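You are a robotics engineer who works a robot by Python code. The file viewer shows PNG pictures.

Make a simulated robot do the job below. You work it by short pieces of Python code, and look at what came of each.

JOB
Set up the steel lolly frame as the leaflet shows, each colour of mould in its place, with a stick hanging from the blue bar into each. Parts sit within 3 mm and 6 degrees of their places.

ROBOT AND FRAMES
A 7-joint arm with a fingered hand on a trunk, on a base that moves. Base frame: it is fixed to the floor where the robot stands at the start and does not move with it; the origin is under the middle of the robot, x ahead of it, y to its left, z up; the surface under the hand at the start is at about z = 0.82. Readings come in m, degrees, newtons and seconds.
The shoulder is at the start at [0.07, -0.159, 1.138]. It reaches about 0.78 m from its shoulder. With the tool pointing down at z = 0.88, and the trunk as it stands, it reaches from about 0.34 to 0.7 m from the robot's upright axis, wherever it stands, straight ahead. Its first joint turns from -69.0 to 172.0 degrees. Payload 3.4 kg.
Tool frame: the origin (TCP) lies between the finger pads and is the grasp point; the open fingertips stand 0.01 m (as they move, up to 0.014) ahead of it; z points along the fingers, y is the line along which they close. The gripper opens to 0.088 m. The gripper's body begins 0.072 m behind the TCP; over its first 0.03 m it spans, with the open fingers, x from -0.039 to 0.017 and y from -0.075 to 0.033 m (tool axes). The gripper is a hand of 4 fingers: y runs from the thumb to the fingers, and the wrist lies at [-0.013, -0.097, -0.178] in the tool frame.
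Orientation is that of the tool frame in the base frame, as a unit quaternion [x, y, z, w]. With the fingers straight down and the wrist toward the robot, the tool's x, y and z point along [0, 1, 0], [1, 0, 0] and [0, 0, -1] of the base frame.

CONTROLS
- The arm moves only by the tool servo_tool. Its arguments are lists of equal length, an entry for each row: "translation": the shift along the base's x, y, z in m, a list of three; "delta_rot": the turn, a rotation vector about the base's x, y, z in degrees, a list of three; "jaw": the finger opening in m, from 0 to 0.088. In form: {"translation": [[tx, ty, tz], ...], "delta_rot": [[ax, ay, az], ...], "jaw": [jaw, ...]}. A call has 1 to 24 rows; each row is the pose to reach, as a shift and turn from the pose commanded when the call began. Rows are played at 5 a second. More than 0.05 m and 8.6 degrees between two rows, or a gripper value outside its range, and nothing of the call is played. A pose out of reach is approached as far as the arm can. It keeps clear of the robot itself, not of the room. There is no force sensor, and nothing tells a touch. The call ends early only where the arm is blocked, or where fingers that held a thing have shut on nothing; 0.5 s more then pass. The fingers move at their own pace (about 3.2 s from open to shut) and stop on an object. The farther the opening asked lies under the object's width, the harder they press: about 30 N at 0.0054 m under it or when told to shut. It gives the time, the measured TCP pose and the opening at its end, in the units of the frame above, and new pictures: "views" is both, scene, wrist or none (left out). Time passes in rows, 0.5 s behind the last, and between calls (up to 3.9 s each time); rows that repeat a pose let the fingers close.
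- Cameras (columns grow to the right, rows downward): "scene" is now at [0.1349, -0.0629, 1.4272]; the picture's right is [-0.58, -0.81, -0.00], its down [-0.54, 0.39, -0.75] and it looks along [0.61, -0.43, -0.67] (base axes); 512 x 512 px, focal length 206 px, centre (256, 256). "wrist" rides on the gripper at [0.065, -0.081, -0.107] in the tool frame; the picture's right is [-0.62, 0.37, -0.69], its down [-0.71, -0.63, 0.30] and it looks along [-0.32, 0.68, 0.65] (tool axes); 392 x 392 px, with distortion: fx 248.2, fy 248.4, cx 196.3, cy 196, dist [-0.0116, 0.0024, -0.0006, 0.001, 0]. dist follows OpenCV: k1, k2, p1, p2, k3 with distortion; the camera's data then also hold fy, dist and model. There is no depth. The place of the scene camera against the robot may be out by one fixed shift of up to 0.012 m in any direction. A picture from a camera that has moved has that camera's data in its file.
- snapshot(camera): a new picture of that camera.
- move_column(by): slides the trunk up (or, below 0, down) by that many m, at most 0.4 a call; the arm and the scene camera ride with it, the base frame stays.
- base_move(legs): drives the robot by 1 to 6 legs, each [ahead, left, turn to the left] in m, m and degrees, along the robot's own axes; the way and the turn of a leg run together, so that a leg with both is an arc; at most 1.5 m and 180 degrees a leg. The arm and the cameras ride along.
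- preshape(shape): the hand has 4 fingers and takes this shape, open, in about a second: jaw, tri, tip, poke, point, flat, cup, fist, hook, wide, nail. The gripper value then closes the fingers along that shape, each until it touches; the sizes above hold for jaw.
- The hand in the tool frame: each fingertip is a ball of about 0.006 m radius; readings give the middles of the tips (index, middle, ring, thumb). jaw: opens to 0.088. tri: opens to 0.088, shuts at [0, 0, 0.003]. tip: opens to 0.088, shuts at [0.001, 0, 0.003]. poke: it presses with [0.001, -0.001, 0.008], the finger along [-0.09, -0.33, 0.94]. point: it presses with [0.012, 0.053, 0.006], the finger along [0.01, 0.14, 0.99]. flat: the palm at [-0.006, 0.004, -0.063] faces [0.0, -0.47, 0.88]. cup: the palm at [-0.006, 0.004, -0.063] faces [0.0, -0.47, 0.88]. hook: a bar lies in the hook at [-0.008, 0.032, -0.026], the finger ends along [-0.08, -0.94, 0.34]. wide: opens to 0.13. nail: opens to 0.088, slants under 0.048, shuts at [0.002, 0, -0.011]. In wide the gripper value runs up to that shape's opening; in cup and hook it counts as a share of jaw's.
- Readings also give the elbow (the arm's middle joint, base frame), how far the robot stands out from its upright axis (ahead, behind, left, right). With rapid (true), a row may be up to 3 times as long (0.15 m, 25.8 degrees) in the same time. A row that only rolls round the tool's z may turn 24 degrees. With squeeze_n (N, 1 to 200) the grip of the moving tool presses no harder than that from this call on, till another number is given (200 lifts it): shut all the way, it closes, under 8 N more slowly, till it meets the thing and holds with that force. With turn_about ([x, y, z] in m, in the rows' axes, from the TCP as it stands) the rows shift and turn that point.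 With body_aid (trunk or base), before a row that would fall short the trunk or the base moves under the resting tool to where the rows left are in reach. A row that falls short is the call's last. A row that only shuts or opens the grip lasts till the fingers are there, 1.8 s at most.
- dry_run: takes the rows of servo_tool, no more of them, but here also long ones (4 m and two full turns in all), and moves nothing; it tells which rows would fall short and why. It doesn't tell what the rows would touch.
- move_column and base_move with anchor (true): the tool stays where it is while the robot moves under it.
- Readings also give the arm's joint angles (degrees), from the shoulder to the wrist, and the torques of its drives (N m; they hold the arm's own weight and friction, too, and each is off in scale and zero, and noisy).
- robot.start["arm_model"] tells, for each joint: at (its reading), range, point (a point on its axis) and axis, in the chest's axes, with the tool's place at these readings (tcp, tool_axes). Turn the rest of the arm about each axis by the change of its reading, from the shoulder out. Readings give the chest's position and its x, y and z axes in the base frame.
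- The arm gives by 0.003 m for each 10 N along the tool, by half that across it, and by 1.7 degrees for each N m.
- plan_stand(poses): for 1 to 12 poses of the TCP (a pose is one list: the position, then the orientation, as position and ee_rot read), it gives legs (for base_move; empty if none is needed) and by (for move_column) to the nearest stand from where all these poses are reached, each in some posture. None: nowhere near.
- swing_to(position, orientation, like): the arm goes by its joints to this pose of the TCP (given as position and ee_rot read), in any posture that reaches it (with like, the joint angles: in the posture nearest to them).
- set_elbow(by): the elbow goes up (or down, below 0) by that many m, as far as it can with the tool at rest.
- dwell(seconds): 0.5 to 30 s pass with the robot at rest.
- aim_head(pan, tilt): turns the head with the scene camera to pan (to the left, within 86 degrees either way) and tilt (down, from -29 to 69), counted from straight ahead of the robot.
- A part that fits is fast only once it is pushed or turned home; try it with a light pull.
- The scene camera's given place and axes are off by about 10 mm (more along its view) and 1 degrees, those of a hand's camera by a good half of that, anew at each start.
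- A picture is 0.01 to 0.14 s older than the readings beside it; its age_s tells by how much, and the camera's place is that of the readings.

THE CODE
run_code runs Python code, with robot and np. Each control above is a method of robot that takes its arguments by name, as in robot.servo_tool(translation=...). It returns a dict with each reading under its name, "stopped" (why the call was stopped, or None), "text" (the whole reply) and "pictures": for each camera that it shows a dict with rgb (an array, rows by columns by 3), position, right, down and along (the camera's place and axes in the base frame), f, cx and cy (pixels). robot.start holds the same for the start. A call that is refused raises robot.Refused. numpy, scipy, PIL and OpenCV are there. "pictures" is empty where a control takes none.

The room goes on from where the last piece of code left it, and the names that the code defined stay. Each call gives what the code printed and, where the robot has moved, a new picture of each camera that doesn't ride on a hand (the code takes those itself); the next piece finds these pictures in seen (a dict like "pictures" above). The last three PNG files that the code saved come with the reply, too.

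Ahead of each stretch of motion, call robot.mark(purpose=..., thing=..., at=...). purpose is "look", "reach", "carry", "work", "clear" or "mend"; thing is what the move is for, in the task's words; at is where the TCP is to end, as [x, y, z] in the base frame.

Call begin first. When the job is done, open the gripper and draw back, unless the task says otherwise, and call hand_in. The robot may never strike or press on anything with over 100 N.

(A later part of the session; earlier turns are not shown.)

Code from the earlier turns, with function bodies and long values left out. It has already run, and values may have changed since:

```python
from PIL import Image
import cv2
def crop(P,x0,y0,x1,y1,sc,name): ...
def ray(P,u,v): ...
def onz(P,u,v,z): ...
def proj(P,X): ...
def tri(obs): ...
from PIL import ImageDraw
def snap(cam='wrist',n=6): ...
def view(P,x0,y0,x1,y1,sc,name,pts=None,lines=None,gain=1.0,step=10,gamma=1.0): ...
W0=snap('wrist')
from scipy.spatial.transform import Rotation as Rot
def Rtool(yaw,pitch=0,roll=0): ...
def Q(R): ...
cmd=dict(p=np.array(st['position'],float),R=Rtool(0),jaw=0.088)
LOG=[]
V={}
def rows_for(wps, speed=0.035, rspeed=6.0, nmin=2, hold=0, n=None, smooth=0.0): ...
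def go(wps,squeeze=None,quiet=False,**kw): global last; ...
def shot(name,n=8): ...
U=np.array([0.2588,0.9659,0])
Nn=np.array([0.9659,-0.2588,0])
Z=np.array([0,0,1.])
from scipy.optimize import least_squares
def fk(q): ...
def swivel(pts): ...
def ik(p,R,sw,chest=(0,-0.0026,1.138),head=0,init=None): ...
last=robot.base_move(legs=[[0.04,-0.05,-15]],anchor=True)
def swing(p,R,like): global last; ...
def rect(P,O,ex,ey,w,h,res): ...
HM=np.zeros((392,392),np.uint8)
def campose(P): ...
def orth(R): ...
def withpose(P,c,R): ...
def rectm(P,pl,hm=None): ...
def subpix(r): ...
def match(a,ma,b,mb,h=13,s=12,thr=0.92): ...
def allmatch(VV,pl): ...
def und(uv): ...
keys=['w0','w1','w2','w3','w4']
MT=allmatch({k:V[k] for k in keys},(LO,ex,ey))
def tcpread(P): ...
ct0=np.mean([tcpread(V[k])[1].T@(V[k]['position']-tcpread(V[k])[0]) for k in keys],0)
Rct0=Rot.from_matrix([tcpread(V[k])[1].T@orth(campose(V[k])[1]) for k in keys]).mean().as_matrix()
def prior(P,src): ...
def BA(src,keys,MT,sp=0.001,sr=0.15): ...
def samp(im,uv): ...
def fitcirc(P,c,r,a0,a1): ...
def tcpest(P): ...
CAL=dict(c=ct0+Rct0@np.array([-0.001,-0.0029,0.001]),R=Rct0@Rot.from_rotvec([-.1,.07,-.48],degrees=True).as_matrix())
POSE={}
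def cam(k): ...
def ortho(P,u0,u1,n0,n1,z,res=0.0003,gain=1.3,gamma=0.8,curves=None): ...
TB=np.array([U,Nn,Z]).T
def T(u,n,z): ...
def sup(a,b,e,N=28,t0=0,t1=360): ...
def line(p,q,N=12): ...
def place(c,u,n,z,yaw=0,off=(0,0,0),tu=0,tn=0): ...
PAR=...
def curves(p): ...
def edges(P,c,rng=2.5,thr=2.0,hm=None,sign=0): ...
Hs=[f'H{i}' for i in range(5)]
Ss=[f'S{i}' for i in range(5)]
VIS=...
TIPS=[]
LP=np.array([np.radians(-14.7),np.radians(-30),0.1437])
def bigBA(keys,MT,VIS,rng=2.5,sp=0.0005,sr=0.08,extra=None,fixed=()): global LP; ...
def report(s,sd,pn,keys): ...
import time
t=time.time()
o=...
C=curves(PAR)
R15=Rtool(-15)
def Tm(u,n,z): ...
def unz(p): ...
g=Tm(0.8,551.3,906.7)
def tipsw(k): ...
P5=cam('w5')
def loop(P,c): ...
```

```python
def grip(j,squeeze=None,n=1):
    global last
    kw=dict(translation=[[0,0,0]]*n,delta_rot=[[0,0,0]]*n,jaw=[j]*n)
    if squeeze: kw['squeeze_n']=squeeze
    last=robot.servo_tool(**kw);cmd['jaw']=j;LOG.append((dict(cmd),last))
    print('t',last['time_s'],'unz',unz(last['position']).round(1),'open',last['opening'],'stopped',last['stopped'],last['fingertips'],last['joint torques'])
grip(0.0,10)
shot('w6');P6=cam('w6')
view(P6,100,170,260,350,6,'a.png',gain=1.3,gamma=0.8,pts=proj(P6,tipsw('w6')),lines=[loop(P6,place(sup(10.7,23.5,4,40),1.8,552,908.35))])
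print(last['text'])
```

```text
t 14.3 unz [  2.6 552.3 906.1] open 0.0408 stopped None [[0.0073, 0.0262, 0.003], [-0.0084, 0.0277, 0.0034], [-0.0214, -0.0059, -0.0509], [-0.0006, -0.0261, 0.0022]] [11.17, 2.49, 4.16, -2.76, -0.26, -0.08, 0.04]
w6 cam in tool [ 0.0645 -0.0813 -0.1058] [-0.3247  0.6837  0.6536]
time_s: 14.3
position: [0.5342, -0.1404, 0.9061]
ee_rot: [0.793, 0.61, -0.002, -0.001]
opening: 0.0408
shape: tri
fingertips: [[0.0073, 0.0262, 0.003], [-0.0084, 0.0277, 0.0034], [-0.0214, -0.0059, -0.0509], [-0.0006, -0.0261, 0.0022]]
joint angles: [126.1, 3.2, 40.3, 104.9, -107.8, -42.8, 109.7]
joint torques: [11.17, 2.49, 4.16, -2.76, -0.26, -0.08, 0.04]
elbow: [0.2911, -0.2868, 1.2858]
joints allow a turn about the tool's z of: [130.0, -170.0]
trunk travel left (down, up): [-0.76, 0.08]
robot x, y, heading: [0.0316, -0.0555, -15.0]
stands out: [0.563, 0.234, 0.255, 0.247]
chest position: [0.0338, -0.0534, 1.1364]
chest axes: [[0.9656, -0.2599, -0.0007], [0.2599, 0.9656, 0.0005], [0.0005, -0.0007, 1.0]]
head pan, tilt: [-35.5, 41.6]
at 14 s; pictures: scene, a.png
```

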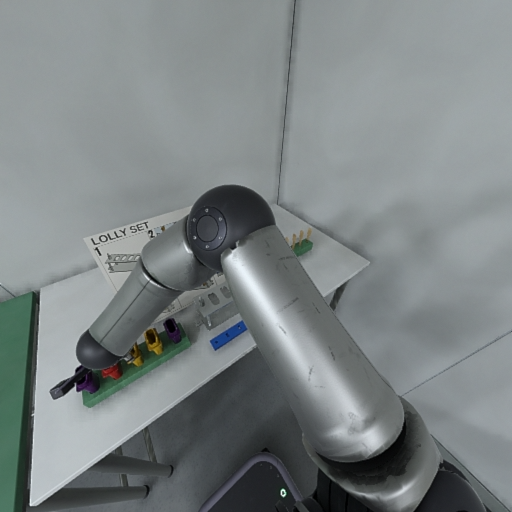

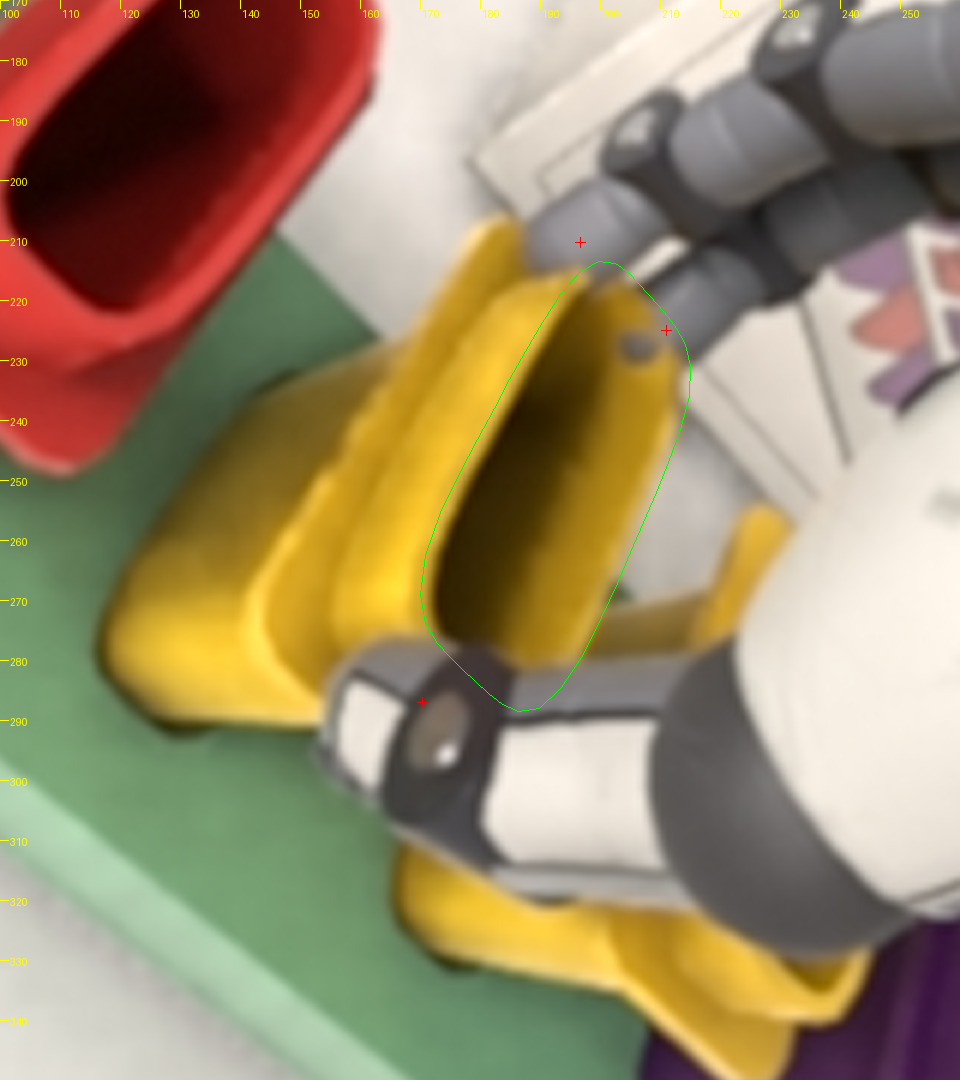

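```python
HU=lambda i:PAR['fu']+(2-i)*PAR['pitch']
robot.mark(purpose='carry',thing='yellow mould',at=Tm(HU(4),PAR['fn'],906).tolist())
go([(Tm(0.8,551.3,1012),R15,None),(Tm(-190,565,1025),R15,None),(Tm(-330,572,1015),R15,None),(Tm(HU(4),572.5,992),R15,None)],speed=0.034,smooth=0.7)
shot('w7');P7=cam('w7');print(unz(tcpest(V['w7'])[0]),last['fingertips'])
C=curves(PAR)
view(P7,40,150,260,350,5,'a.png',gain=1.3,gamma=0.9,lines=[loop(P7,C[h]) for h in Hs])
S=snap('scene');view(S,190,230,310,340,8,'b.png',gain=1.2)
```

```text
t 19.0 n 21 pos [0.4507, -0.5365, 0.991] err mm [ 1.8  0.2 -1. ] rot [0.11 0.23 0.21] open 0.0407 stopped None
   q [152.9, 67.6, 18.0, 97.5, -83.9, -41.9, 20.7] tau [7.41, -7.42, 6.43, -2.12, -0.1, 0.55, -0.02]
w7 cam in tool [ 0.0628 -0.0821 -0.1061] [-0.326   0.6828  0.6537]
[-402.4682  573.6174  990.8477] [[0.0071, 0.0252, 0.0029], [-0.0082, 0.0271, 0.0029], [-0.0203, -0.0042, -0.0549], [-0.0006, -0.0261, 0.0022]]
at 19 s; pictures: scene, a.png, b.png
```

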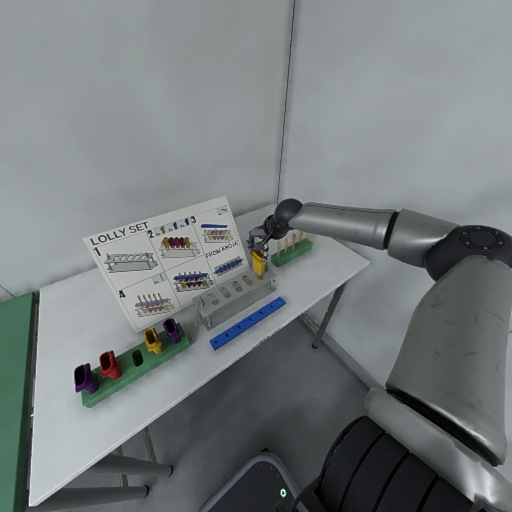

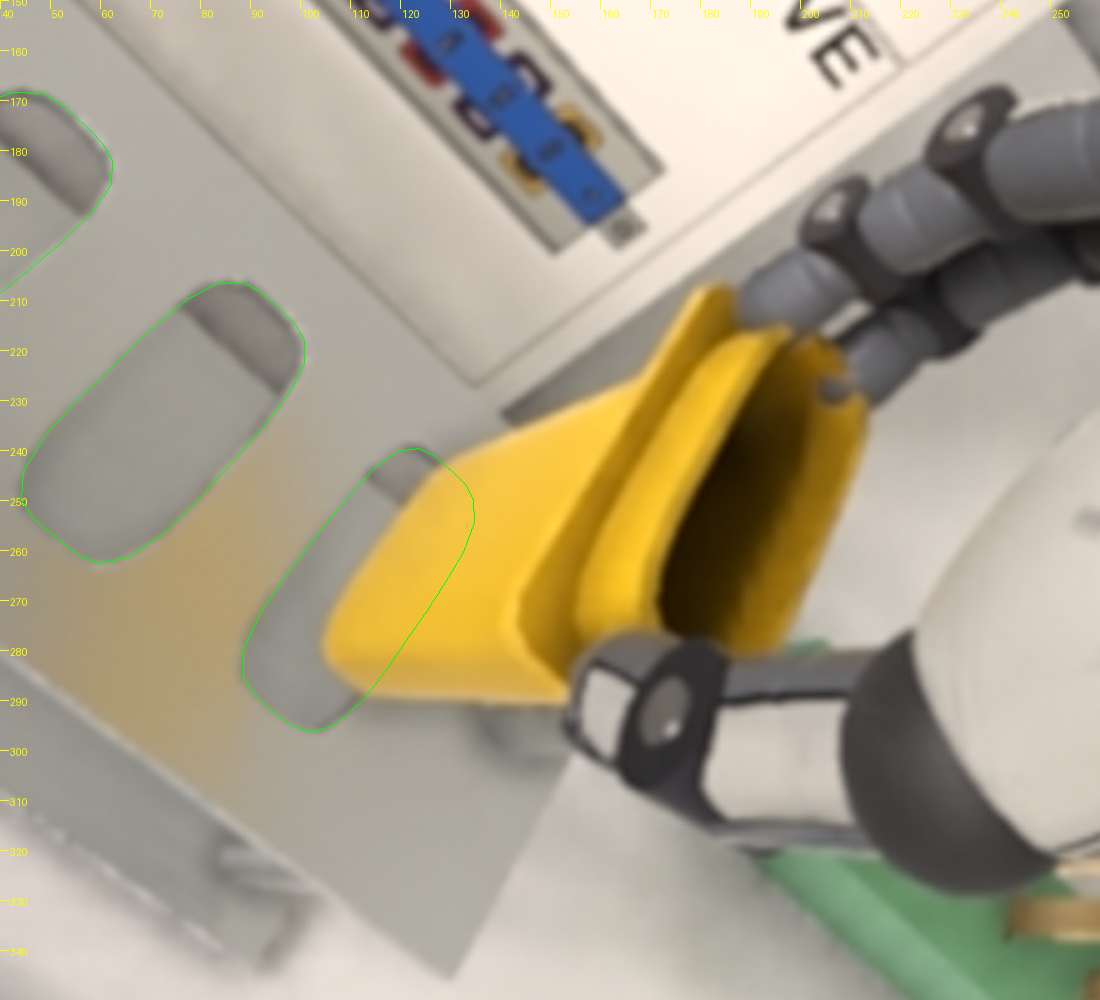

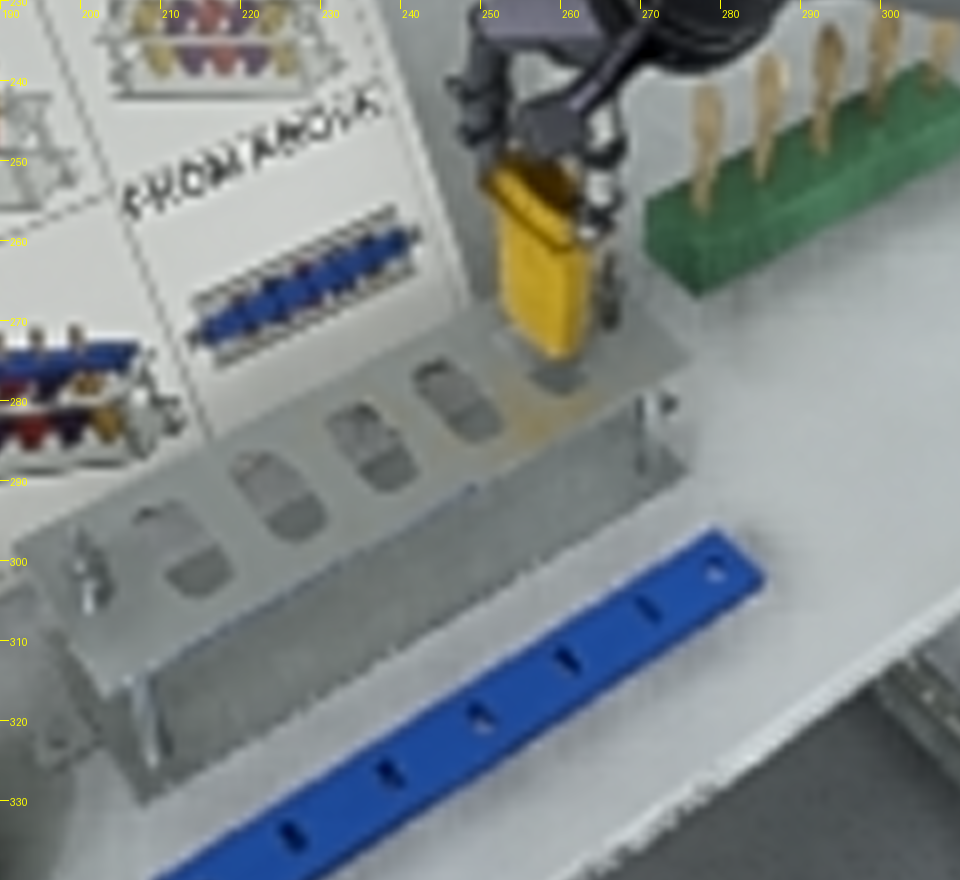

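```python
def rrect(a,b,r,N=8):
    pts=[]
    for sx,sy,a0 in((1,1,0),(-1,1,90),(-1,-1,180),(1,-1,270)):
        for t in np.radians(np.linspace(a0,a0+90,4)): pts.append((sx*(a-r)+r*np.cos(t),sy*(b-r)+r*np.sin(t),0))
    return np.array(pts),None
# shape fit: rim inner (signed), rim outer far side, flange edges
def mcurves(s,pose):
    u,n,z,yaw,tu,tn=pose;F=lambda c,off=(0,0,0):place(c,u,n,z,yaw,off,tu,tn)
    return dict(inn=F(sup(s['a']-s['w'],s['b']-s['w'],s['e'],48)),out=F(sup(s['a'],s['b'],s['e'],10,65,135)),
      fl=F(line((s['fa'],-s['fb']+2,0),(s['fa'],s['fb']-2,0),14),(0,0,-s['h']-s['t'])),ff=F(line((s['fa']-2,s['fb'],0),(s['fa']-7,s['fb'],0),4),(0,0,-s['h'])),
      fn=F(line((-s['fa']+2,-s['fb'],0),(s['fa']-2,-s['fb'],0),10),(0,0,-s['h']-s['t'])),fr=F(line((-s['fa'],s['fb']-2,0),(-s['fa'],-s['fb']+2,0),14),(0,0,-s['h'])))
MS=dict(a=10.6,b=23.7,w=1.6,e=4,fa=15,fb=28,h=10,t=2)
OB=[('w3',2,['inn','out','ff']),('w3',3,['inn','out','ff','fn','fr']),('w3',4,['inn','out','ff','fl','fn','fr']),('w4',0,['inn','out','ff','fn','fr']),('w4',1,['inn','out','ff','fl','fn']),('w4',2,['inn','out','ff','fl','fn']),('w5',2,['inn','out','ff','fl','fn']),('w5',1,['inn','out','ff','fn','fr']),('w5',0,['inn','out'])]
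MP={i:[PAR[f'mu{i}'],552,908.3,0,0,0] for i in range(5)}
for k in('w5','w6','w7'): POSE[k]=tcpest(V[k])
for it in range(3):
    E=[(k,i,nm,*edges(cam(k),mcurves(MS,MP[i])[nm],2.5 if it==0 else 1.5,sign={'inn':1}.get(nm,0)*-1)) for k,i,L in OB for nm in L]
    sn=list(MS);b5=tcpest(V['w5'])
    def up(x):
        s=dict(zip(sn,x[:8]));mp={i:[x[8+i],x[13+i],x[18],0,0,0] for i in range(5)};return s,mp,(b5[0]+x[19:22]/1000,b5[1])
    x0=np.r_[[MS[k] for k in sn],[MP[i][0] for i in range(5)],[MP[i][1] for i in range(5)],MP[0][2],0,0,0]
    def f(x):
        s,mp,p5=up(x);POSE['w5']=p5;Cs={i:mcurves(s,mp[i]) for i in range(5)}
        return np.concatenate([((proj(cam(k),Cs[i][nm][0][idx])-e)*nn).sum(1)/0.4 for k,i,nm,idx,e,nn in E if len(idx)]+[x[19:22]/0.5,[(x[7]-2)/0.7]])
    s=least_squares(f,x0,loss='cauchy');MS,MP,POSE['w5']=up(s.x);print(s.cost,len(s.fun),s.x.round(2))
view(cam('w5'),0,80,260,330,4,'a.png',gain=1.3,gamma=0.8,lines=[proj(cam('w5'),c[0]) for i in (0,1,2) for c in mcurves(MS,MP[i]).values()])
print('mould rel tcp',np.array(MP[2][:3])-unz(POSE['w5'][0]))
```

```text
162.9298407553242 348 [  9.87  22.63  -0.81   3.81  15.1   27.62  11.83   3.41 101.71  51.72   0.97 -48.21 -98.55 553.44 553.45 553.55 552.11 553.7  907.48   0.58   0.19   0.73]
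127.75983933788572 431 [ 10.4   22.73  -0.68   4.06  15.2   27.74  11.67   2.25 101.83  52.01   1.78 -48.32 -98.29 552.82 552.83 553.1  551.66 553.07 908.08   0.77  -0.07   0.56]
122.47314212273594 446 [ 10.73  22.96  -0.46   3.99  15.21  27.39  10.85   3.3  101.83  52.16   1.86 -48.38 -98.09 552.5  552.52 552.93 551.49 552.76 908.2    0.7   -0.17   0.58]
mould rel tcp [-0.7375 -0.1815  1.8626]
at 19 s; pictures: a.png
```

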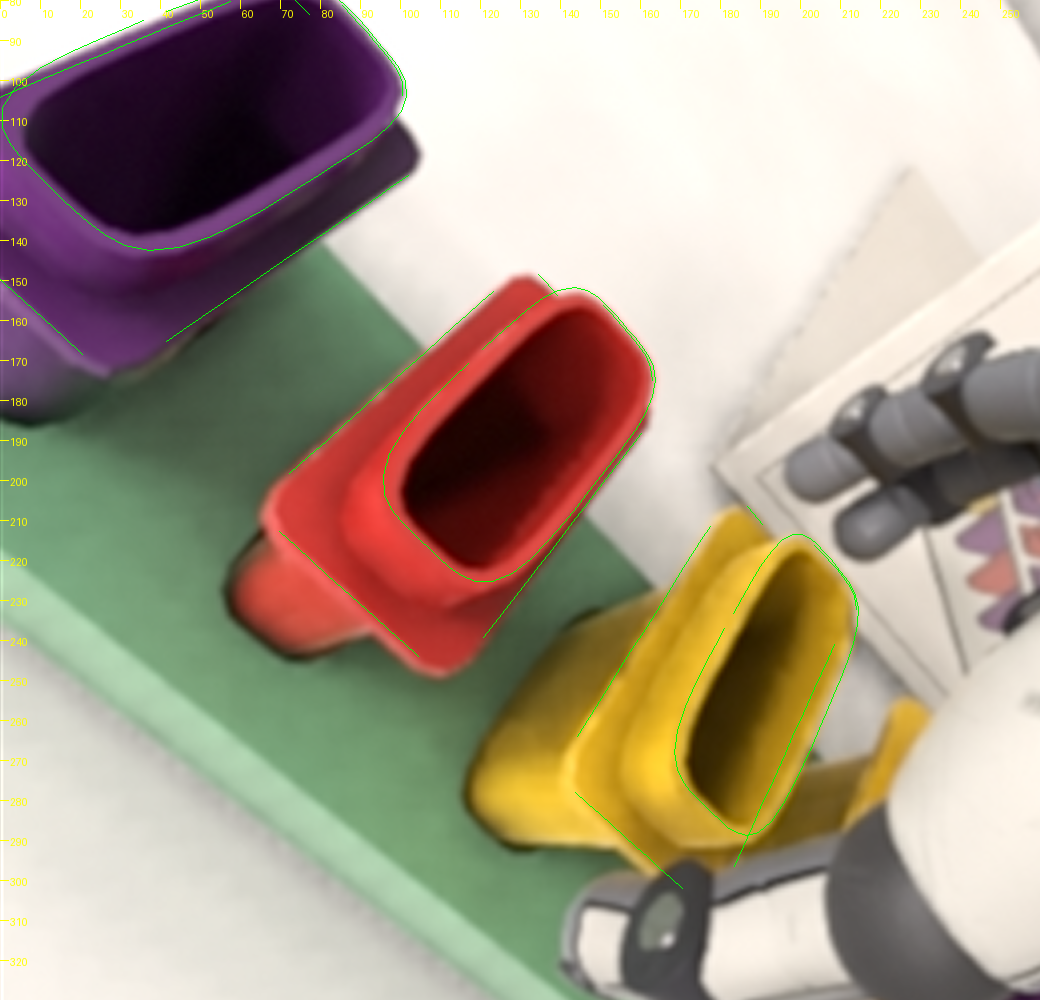

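```python
MS=dict(a=10.6,b=23.5,w=1.7,e=4,fa=15,fb=27.5,h=11,t=2);MP={i:[PAR[f'mu{i}'],552,908.3,0,0,0] for i in range(5)};POSE['w5']=tcpest(V['w5'])
for it in range(4):
    E=[(k,i,nm,*edges(cam(k),mcurves(MS,MP[i])[nm],1.8 if it==0 else 1.2,sign={'inn':1}.get(nm,0))) for k,i,L in OB for nm in L]
    x0=np.r_[[MS[k] for k in sn],[MP[i][0] for i in range(5)],[MP[i][1] for i in range(5)],MP[0][2],0,0,0]
    s=least_squares(f,x0,loss='cauchy');MS,MP,POSE['w5']=up(s.x);print(s.cost,len(s.fun),s.x.round(2))
view(cam('w5'),0,80,260,330,4,'a.png',gain=1.3,gamma=0.8,lines=[proj(cam('w5'),c[0]) for i in (0,1,2) for c in mcurves(MS,MP[i]).values()])
rel=np.array(MP[2][:3])-unz(POSE['w5'][0]);print('mould rel tcp',rel)
```

```text
156.45678478842285 577 [  9.87  23.12   0.95   3.92  15.1   27.54  11.06   2.14 101.8   51.86   1.9  -48.22 -98.28 552.38 552.39 552.21 552.37 552.63 908.17   0.03  -0.01   0.38]
115.3658431730575 564 [  9.84  23.12   0.92   3.87  15.1   27.49  11.02   2.3  101.8   51.83   1.89 -48.21 -98.3  552.38 552.38 552.25 552.45 552.65 908.18  -0.09   0.     0.55]
119.93164815200322 570 [  9.83  23.11   0.9    3.86  15.06  27.32  10.84   2.92 101.79  51.83   1.9  -48.21 -98.29 552.37 552.37 552.27 552.44 552.65 908.21  -0.1   -0.     0.58]
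116.707977734393 569 [  9.83  23.12   0.91   3.86  15.04  27.16  10.65   3.47 101.79  51.83   1.9  -48.21 -98.28 552.37 552.38 552.29 552.44 552.65 908.2   -0.14   0.     0.6 ]
mould rel tcp [-0.6496  0.032   1.8529]
at 19 s; pictures: a.png
```

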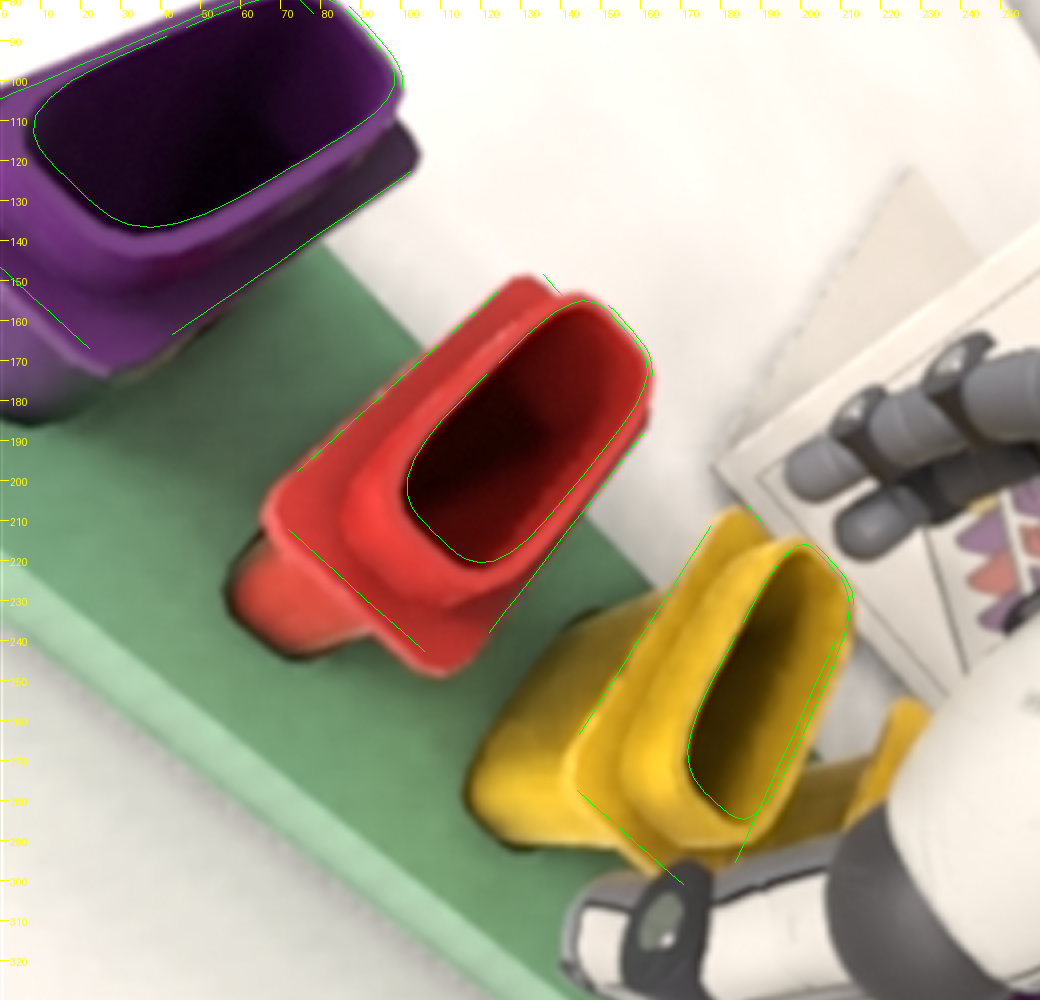

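```python
best=None
for z0,n0 in((909,551.5),(910,551),(911,550.5)):
    MS=dict(a=10.5,b=23.3,w=1.6,e=4,fa=15,fb=27.5,h=11,t=2);MP={i:[101.8-50*i,n0,z0,0,0,0] for i in range(5)};POSE['w5']=tcpest(V['w5'])
    for it in range(5):
        E=[(k,i,nm,*edges(cam(k),mcurves(MS,MP[i])[nm],(2.2 if it<2 else 1.2) if nm!='inn' else 1.3,sign={'inn':1}.get(nm,0))) for k,i,L in OB for nm in L]
        # the inner edge only where the near rim hides the inside
        E=[(k,i,nm,idx[m],e[m],nn[m]) for k,i,nm,idx,e,nn in E for m in [(idx>22)|(idx<3) if nm=='inn' else idx>=0]]
        x0=np.r_[[MS[k] for k in sn],[MP[i][0] for i in range(5)],[MP[i][1] for i in range(5)],MP[0][2],0,0,0]
        s=least_squares(f,x0,loss='cauchy');MS,MP,POSE['w5']=up(s.x)
    print(s.cost,len(s.fun),s.x.round(2))
    if best is None or s.cost/len(s.fun)<best[0]: best=(s.cost/len(s.fun),s.x)
MS,MP,POSE['w5']=up(best[1])
view(cam('w5'),0,80,260,330,4,'a.png',gain=1.3,gamma=0.8,lines=[proj(cam('w5'),c[0]) for i in (0,1,2) for c in mcurves(MS,MP[i]).values()])
rel=np.array(MP[2][:3])-unz(POSE['w5'][0]);print('mould rel tcp',rel)
```

```text
56.69920443975306 471 [ 10.36  23.54   1.41   3.88  15.09  27.46  10.93   2.1  101.8   51.8    1.84 -48.21 -98.31 552.24 552.33 552.49 552.51 552.56 908.02   0.95  -0.25   0.49]
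58.891119339031036 472 [ 10.35  23.54   1.41   3.88  15.09  27.44  10.93   2.14 101.81  51.81   1.85 -48.21 -98.31 552.23 552.32 552.48 552.5  552.55 908.05   0.94  -0.25   0.52]
57.61296755510724 470 [ 10.3   23.5    1.36   3.87  15.09  27.45  10.99   2.09 101.8   51.82   1.86 -48.21 -98.31 552.23 552.32 552.47 552.49 552.54 908.07   0.94  -0.25   0.5 ]
mould rel tcp [-0.7384 -0.8814  1.7765]
at 19 s; pictures: a.png
```

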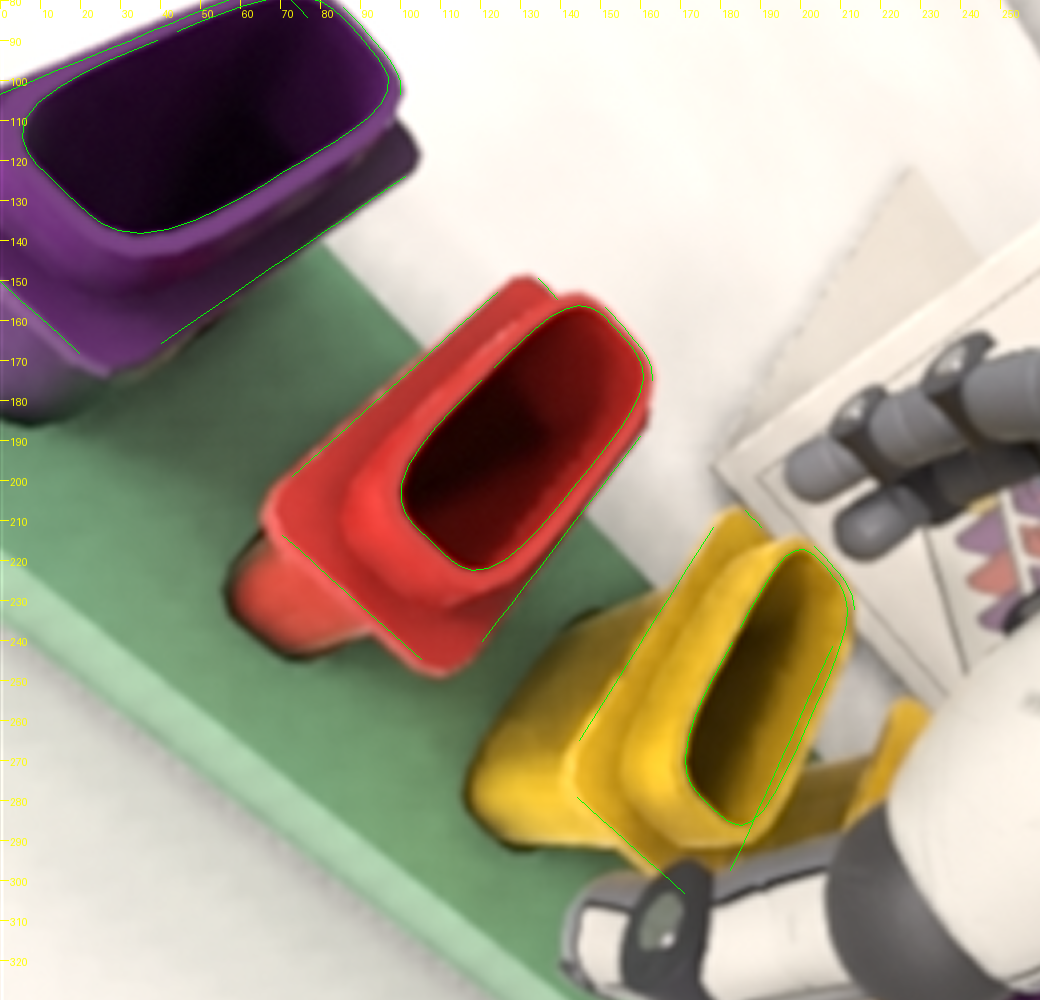

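```python
go([(Tm(-401.5,572.6,970),R15,None),(Tm(-401.5,572.6,907.8),R15,None)],speed=0.015)
shot('w8');P8=cam('w8');print(unz(tcpest(V['w8'])[0]),last['fingertips'])
view(P8,40,150,260,350,5,'a.png',gain=1.3,gamma=0.9,lines=[loop(P8,C[h]) for h in Hs[2:4]]+[proj(P8,c[0]) for c in mcurves(MS,[HU(4),PAR['fn'],PAR['fz']+13,0,0,0]).values()])
```

```text
t 20.9 n 8 pos [0.4494, -0.5356, 0.9076] err mm [ 0.2  0.4 -0.2] rot [-0.07  0.09  0.14] open 0.0405 stopped None
   q [140.1, 66.1, 16.5, 97.5, -92.7, -28.5, 29.1] tau [7.72, -5.74, 5.18, -1.47, -0.14, 0.28, 0.05]
w8 cam in tool [ 0.0655 -0.0806 -0.1073] [-0.3254  0.683   0.654 ]
[-400.5664  572.8897  908.0353] [[0.0071, 0.0256, 0.0032], [-0.0065, 0.0277, 0.0031], [-0.0205, -0.0035, -0.0549], [-0.0006, -0.0261, 0.0022]]
at 21 s; pictures: scene, a.png
```

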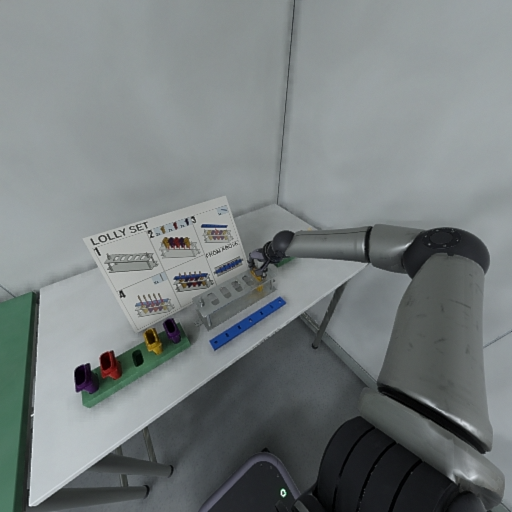

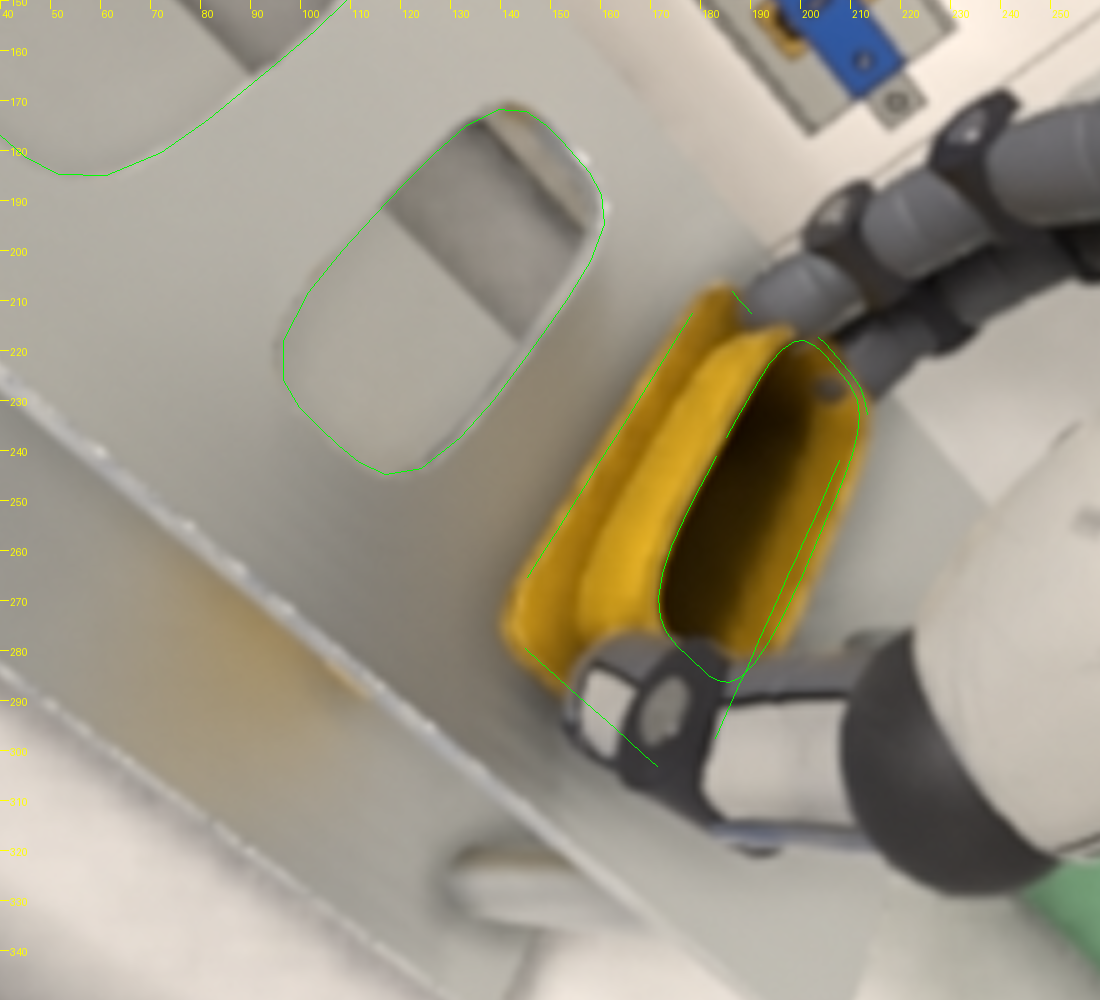

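```python
def mview(k,poses,name='a.png',holes=(),box=(40,130,260,350)):
    P=cam(k);C=curves(PAR)
    view(P,*box,5,name,gain=1.3,gamma=0.8,lines=[loop(P,C[f'H{h}']) for h in holes]+[proj(P,c[0]) for ps in poses for nm,c in mcurves(MS,ps).items() if nm!='fr'])
    print(k,unz(tcpest(V[k])[0]).round(1))
def to_mould(i,name,du=-0.6):
    a=unz(cmd['p'])
    robot.mark(purpose='clear',thing='mould',at=Tm(a[0],a[1],955).tolist())
    grip(0.066)
    g=Tm(MP[i][0]+du,551.5,906.7)
    robot.mark(purpose='reach',thing=name,at=g.tolist())
    go([(Tm(a[0],a[1],958),R15,0.066),(Tm(-190,565,962),R15,0.066),(Tm(MP[i][0]+du,551.5,950),R15,0.066),(g,R15,0.066)],speed=0.03,smooth=0.7)
to_mould(4,'purple mould')
shot('w9');mview('w9',[MP[4]])
```

```text
t 22.2 unz [-402.6  572.5  907.8] open 0.0658 stopped None [[0.0069, 0.0388, 0.0032], [-0.007, 0.0392, 0.0049], [-0.021, -0.0044, -0.0481], [0.0002, -0.0395, 0.002]] [8.15, -6.94, 6.07, -1.75, -0.04, 0.43, 0.03]
t 26.3 n 18 pos [0.5074, -0.2388, 0.9074] err mm [ 0.3 -0.5  0.7] rot [-0.05  0.25  0.14] open 0.0658 stopped None
   q [125.4, 26.0, 38.5, 115.1, -120.0, -45.2, 102.2] tau [10.24, -0.19, 4.96, -2.22, -0.39, 0.02, 0.07]
w9 cam in tool [ 0.0654 -0.0814 -0.1062] [-0.3244  0.6818  0.6556]
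w9 [-98.9 551.7 907.2]
at 26 s; pictures: scene, a.png
```

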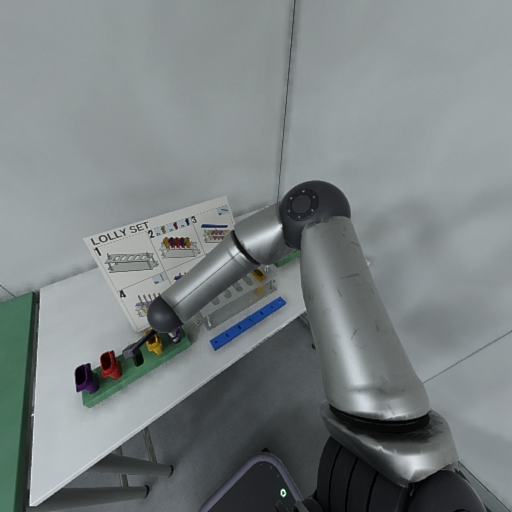

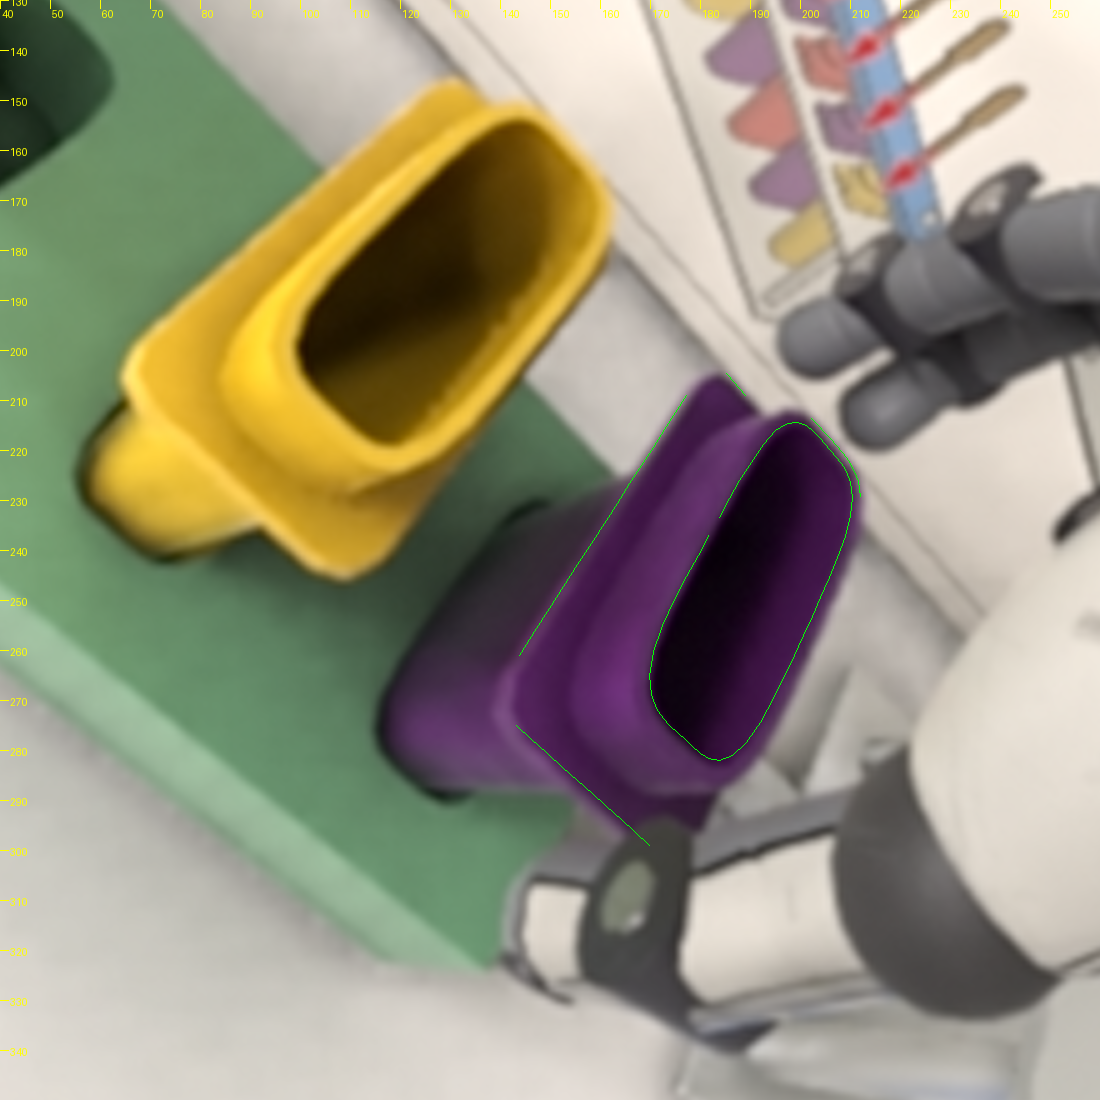

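```python
def carry(h,name):
    grip(0.0,10)
    assert 0.036<last['opening']<0.048
    a=unz(cmd['p'])
    robot.mark(purpose='carry',thing=name,at=Tm(HU(h),PAR['fn'],907).tolist())
    go([(Tm(a[0],a[1],1008),R15,None),(Tm(-170,563,1020),R15,None),(Tm(max(-235,HU(h)),570,1020),R15,None),(Tm(HU(h),572.3,1002),R15,None),(Tm(HU(h),572.3,985),R15,None)],speed=0.034,smooth=0.6)
carry(3,'purple mould')
shot('w10');mview('w10',[],holes=(1,2,3))
# body model from the first mould
def body(s,pose,P):
    u,n,z,yaw,tu,tn=pose;F=lambda c,off=(0,0,0):place(c,u,n,z,yaw,off,tu,tn)
    top=F(sup(MS['a'],MS['b'],3.9,180),(0,0,-13))[0];bot=F(sup(s['ba'],s['bb'],3.9,180),(0,0,-s['L']))[0]
    a=proj(P,top);b=proj(P,bot);nrm=np.cross(np.roll(top,-1,0)-np.roll(top,1,0),bot-top);sg=np.sign((nrm*(top-P['position'])).sum(1));ii=np.where(sg!=np.roll(sg,1))[0]
    return top,bot,ii
def bcurves(s,pose,ii):
    u,n,z,yaw,tu,tn=pose;F=lambda c,off=(0,0,0):place(c,u,n,z,yaw,off,tu,tn)
    t=sup(MS['a'],MS['b'],3.9,180)[0]+[0,0,-13];b=sup(s['ba'],s['bb'],3.9,180)[0]+[0,0,-s['L']]
    d={f's{j}':F(line(t[i]+0.25*(b[i]-t[i]),b[i],14)) for j,i in enumerate(ii)}
    d['bot']=F(sup(s['ba'],s['bb'],3.9,20,-100,40),(0,0,-s['L']));return d
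P7=cam('w7');t7=unz(POSE['w7'][0]);ps7=list(t7+rel)+[0,0,0];BS=dict(ba=8.5,bb=21,L=73)
ii=body(BS,ps7,P7)[2];print(ii)
for rg in(5,3,2):
    E=[(nm,*edges(P7,c,rg,hm=np.zeros_like(HM))) for nm,c in bcurves(BS,ps7,ii).items()]
    def f(x):
        c=bcurves(dict(zip(BS,x)),ps7,ii);return np.concatenate([((proj(P7,c[nm][0][idx])-e)*nn).sum(1)/0.4 for nm,idx,e,nn in E if len(idx)])
    s=least_squares(f,list(BS.values()),loss='cauchy');BS=dict(zip(BS,s.x));print(BS,s.cost,len(s.fun))
view(P7,40,150,260,350,5,'b.png',gain=1.3,gamma=0.9,lines=[proj(P7,c[0]) for c in list(bcurves(BS,ps7,ii).values())+list(mcurves(MS,ps7).values())])
```

```text
t 28.4 unz [-99.3 552.  907.5] open 0.0406 stopped None [[0.0071, 0.0241, 0.0035], [-0.0072, 0.026, 0.0031], [-0.0208, -0.0052, -0.0522], [0.0002, -0.0279, 0.0028]] [10.71, -0.05, 5.09, -2.17, -0.3, -0.03, 0.04]
t 31.9 n 15 pos [0.4576, -0.4959, 0.9836] err mm [-1.9  0.2 -1.4] rot [0.11 0.23 0.21] open 0.0404 stopped None
   q [148.2, 67.1, 23.8, 103.9, -92.9, -43.2, 33.0] tau [7.59, -6.23, 6.48, -1.44, -0.22, 0.51, 0.11]
w10 cam in tool [ 0.0662 -0.0799 -0.1067] [-0.3274  0.6841  0.6518]
w10 [-359.8  570.9  983.8]
[ 24 118]
{'ba': np.float64(9.721500958115884), 'bb': np.float64(20.373840966520934), 'L': np.float64(77.79085985493403)} 16.60670831403887 48
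{'ba': np.float64(9.644496522386426), 'bb': np.float64(20.414335500068024), 'L': np.float64(78.08246112314794)} 15.743135303381493 48
{'ba': np.float64(9.599340696388499), 'bb': np.float64(20.381612452990442), 'L': np.float64(78.19999848071676)} 15.410104438170217 48
at 32 s; pictures: scene, a.png, b.png
```

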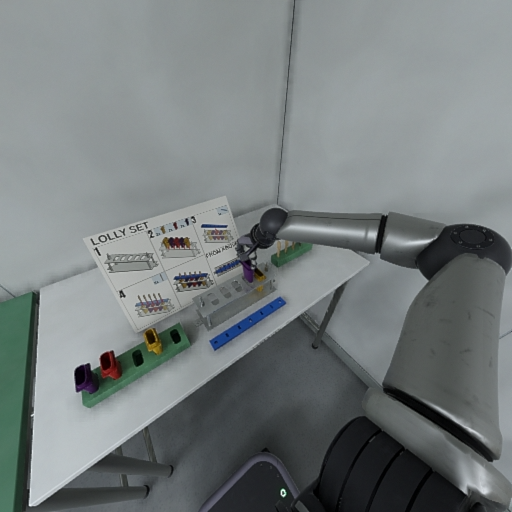

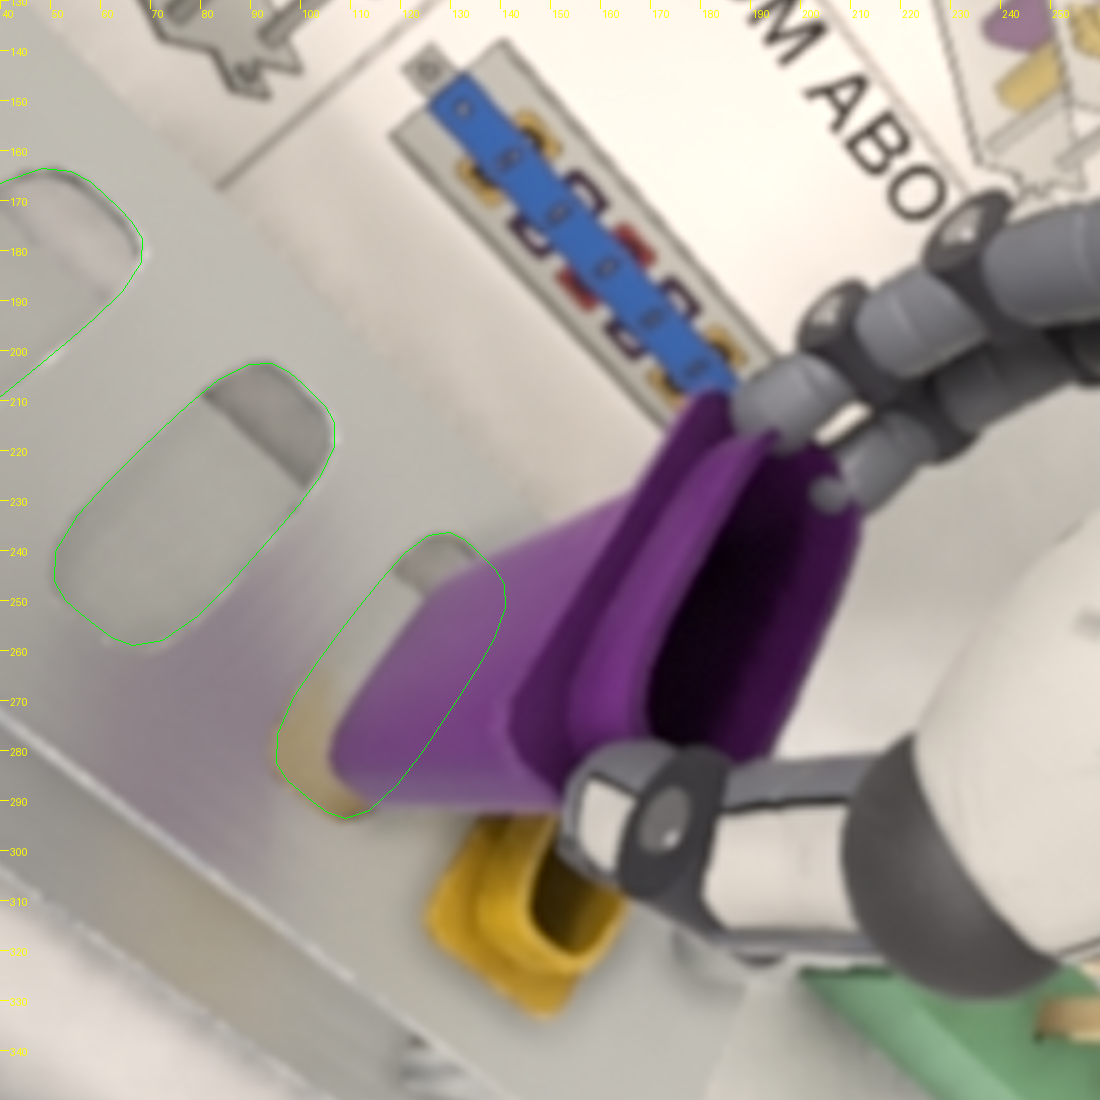

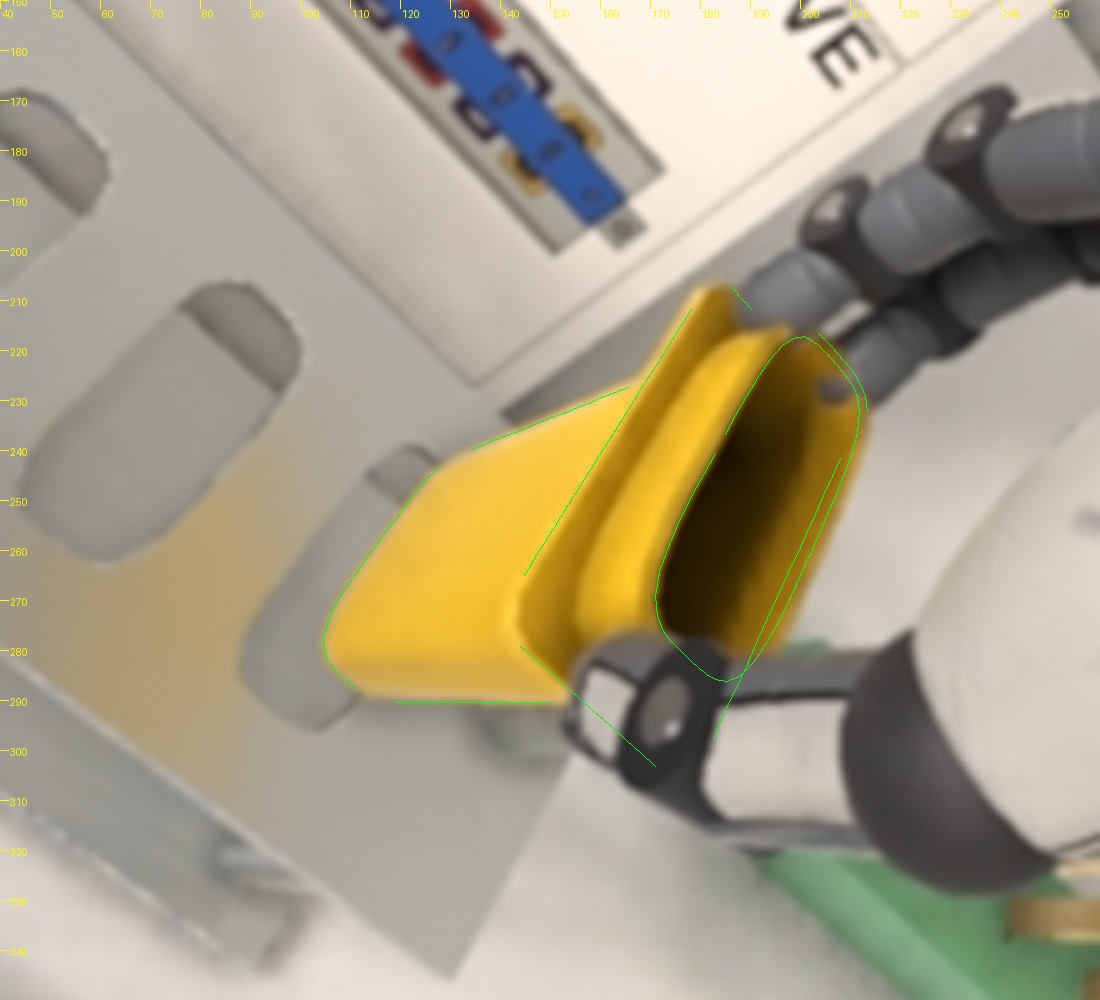

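```python
TH=np.zeros((392,392),np.uint8)
cv2.fillPoly(TH,[np.array([(148,296),(153,279),(165,273),(208,275),(222,262),(235,230),(300,150),(392,186),(392,392),(368,392),(325,305),(250,340),(180,330),(158,315)],np.int32)],1)
cv2.fillPoly(TH,[np.array([(183,207),(190,195),(235,160),(300,150),(300,215),(215,237),(198,235),(196,222),(185,219)],np.int32)],1)
def locate(k,names,hm=TH,extra=None,rg=(2.5,1.5,1.2),sr=0.08,pr=True):
    p0,R0=tcpest(V[k]);POSE[k]=(p0,R0);C=curves(PAR);cs=[(C[n],0) for n in names]+(extra or []);x=np.zeros(6)
    for r in rg:
        E=[(c,*edges(cam(k),c,r,hm=hm,sign=sg)) for c,sg in cs]
        def f(x):
            POSE[k]=(p0+x[:3]*0.0006,Rot.from_rotvec(x[3:]*sr,degrees=True).as_matrix()@R0);P=cam(k)
            e_=np.concatenate([((proj(P,c[0][idx])-e)*nn).sum(1)/0.5 for c,idx,e,nn in E if len(idx)])
            return np.r_[x,np.sign(e_)*np.sqrt(np.log1p(e_**2))]
        s=least_squares(f,x);x=s.x;f(x)
    if pr: print('locate',k,'tcp',unz(POSE[k][0]).round(2),'shift',(TB.T@x[:3]*.6).round(2),'vs cmd',(unz(POSE[k][0])-unz(V[k]['cmd']['p'])).round(2),'cost',round(s.cost,1),len(s.fun))
def fit_held(k):
    P=cam(k);t=unz(POSE[k][0]);x=np.r_[t+rel,0,0,0]
    cs=lambda x:{**bcurves(BS,x,ii),**{n:c for n,c in mcurves(MS,x).items() if n in('inn','fl')}}
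    for rg in(5,3,2,1.5):
        E=[(nm,*edges(P,c,rg,hm=TH,sign={'inn':1}.get(nm,0))) for nm,c in cs(x).items()]
        E=[(nm,idx[m],e[m],nn[m]) for nm,idx,e,nn in E for m in [(idx>30)|(idx<4) if nm=='inn' else (idx>9 if nm=='fl' else idx>=0)]]
        def f(y):
            c=cs(y);return np.concatenate([((proj(P,c[nm][0][idx])-e)*nn).sum(1)/0.5 for nm,idx,e,nn in E if len(idx)]+[(y[:3]-t-[0,-1,1.4])/[2,2,0.7],y[3:]/5])
        s=least_squares(f,x,loss='soft_l1');x=s.x
    bot=unz(place((np.array([[0,0,-BS['L']]]),),*x[:4],(0,0,0),*x[4:])[0][0])
    print('mould rim',x.round(2),'bottom',bot.round(2),'rel',(x[:3]-t).round(2),'cost',round(s.cost,1),len(s.fun))
    C=curves(PAR);view(P,40,150,260,350,5,'a.png',gain=1.3,gamma=0.8,lines=[proj(P,c[0]) for c in cs(x).values()]+[loop(P,C[h]) for h in Hs])
    return x,bot
locate('w7',Hs+['Fb','Fr']);locate('w8',Hs[:4]+['Fb']);locate('w10',Hs[:3]+['Fb','Fr'])
x,bot=fit_held('w10');print('hole',HU(3),PAR['fn'])
```

```text
locate w7 tcp [-402.9   573.65  991.65] shift [-0.43  0.03  0.8 ] vs cmd [-0.66  1.18 -0.35] cost 20.3 108
locate w8 tcp [-401.13  573.32  907.94] shift [-0.56  0.43 -0.1 ] vs cmd [0.35 0.75 0.14] cost 18.8 87
locate w10 tcp [-360.07  571.58  983.94] shift [-0.25  0.66  0.13] vs cmd [ 0.17 -0.68 -1.06] cost 11.2 90
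mould rim [-360.13  569.92  985.33    0.17   -0.12   -2.05] bottom [-362.9   570.06  907.18] rel [-0.05 -1.66  1.39] cost 6.5 62
hole -360.2667347300439 572.6341231729729
at 32 s; pictures: a.png
```

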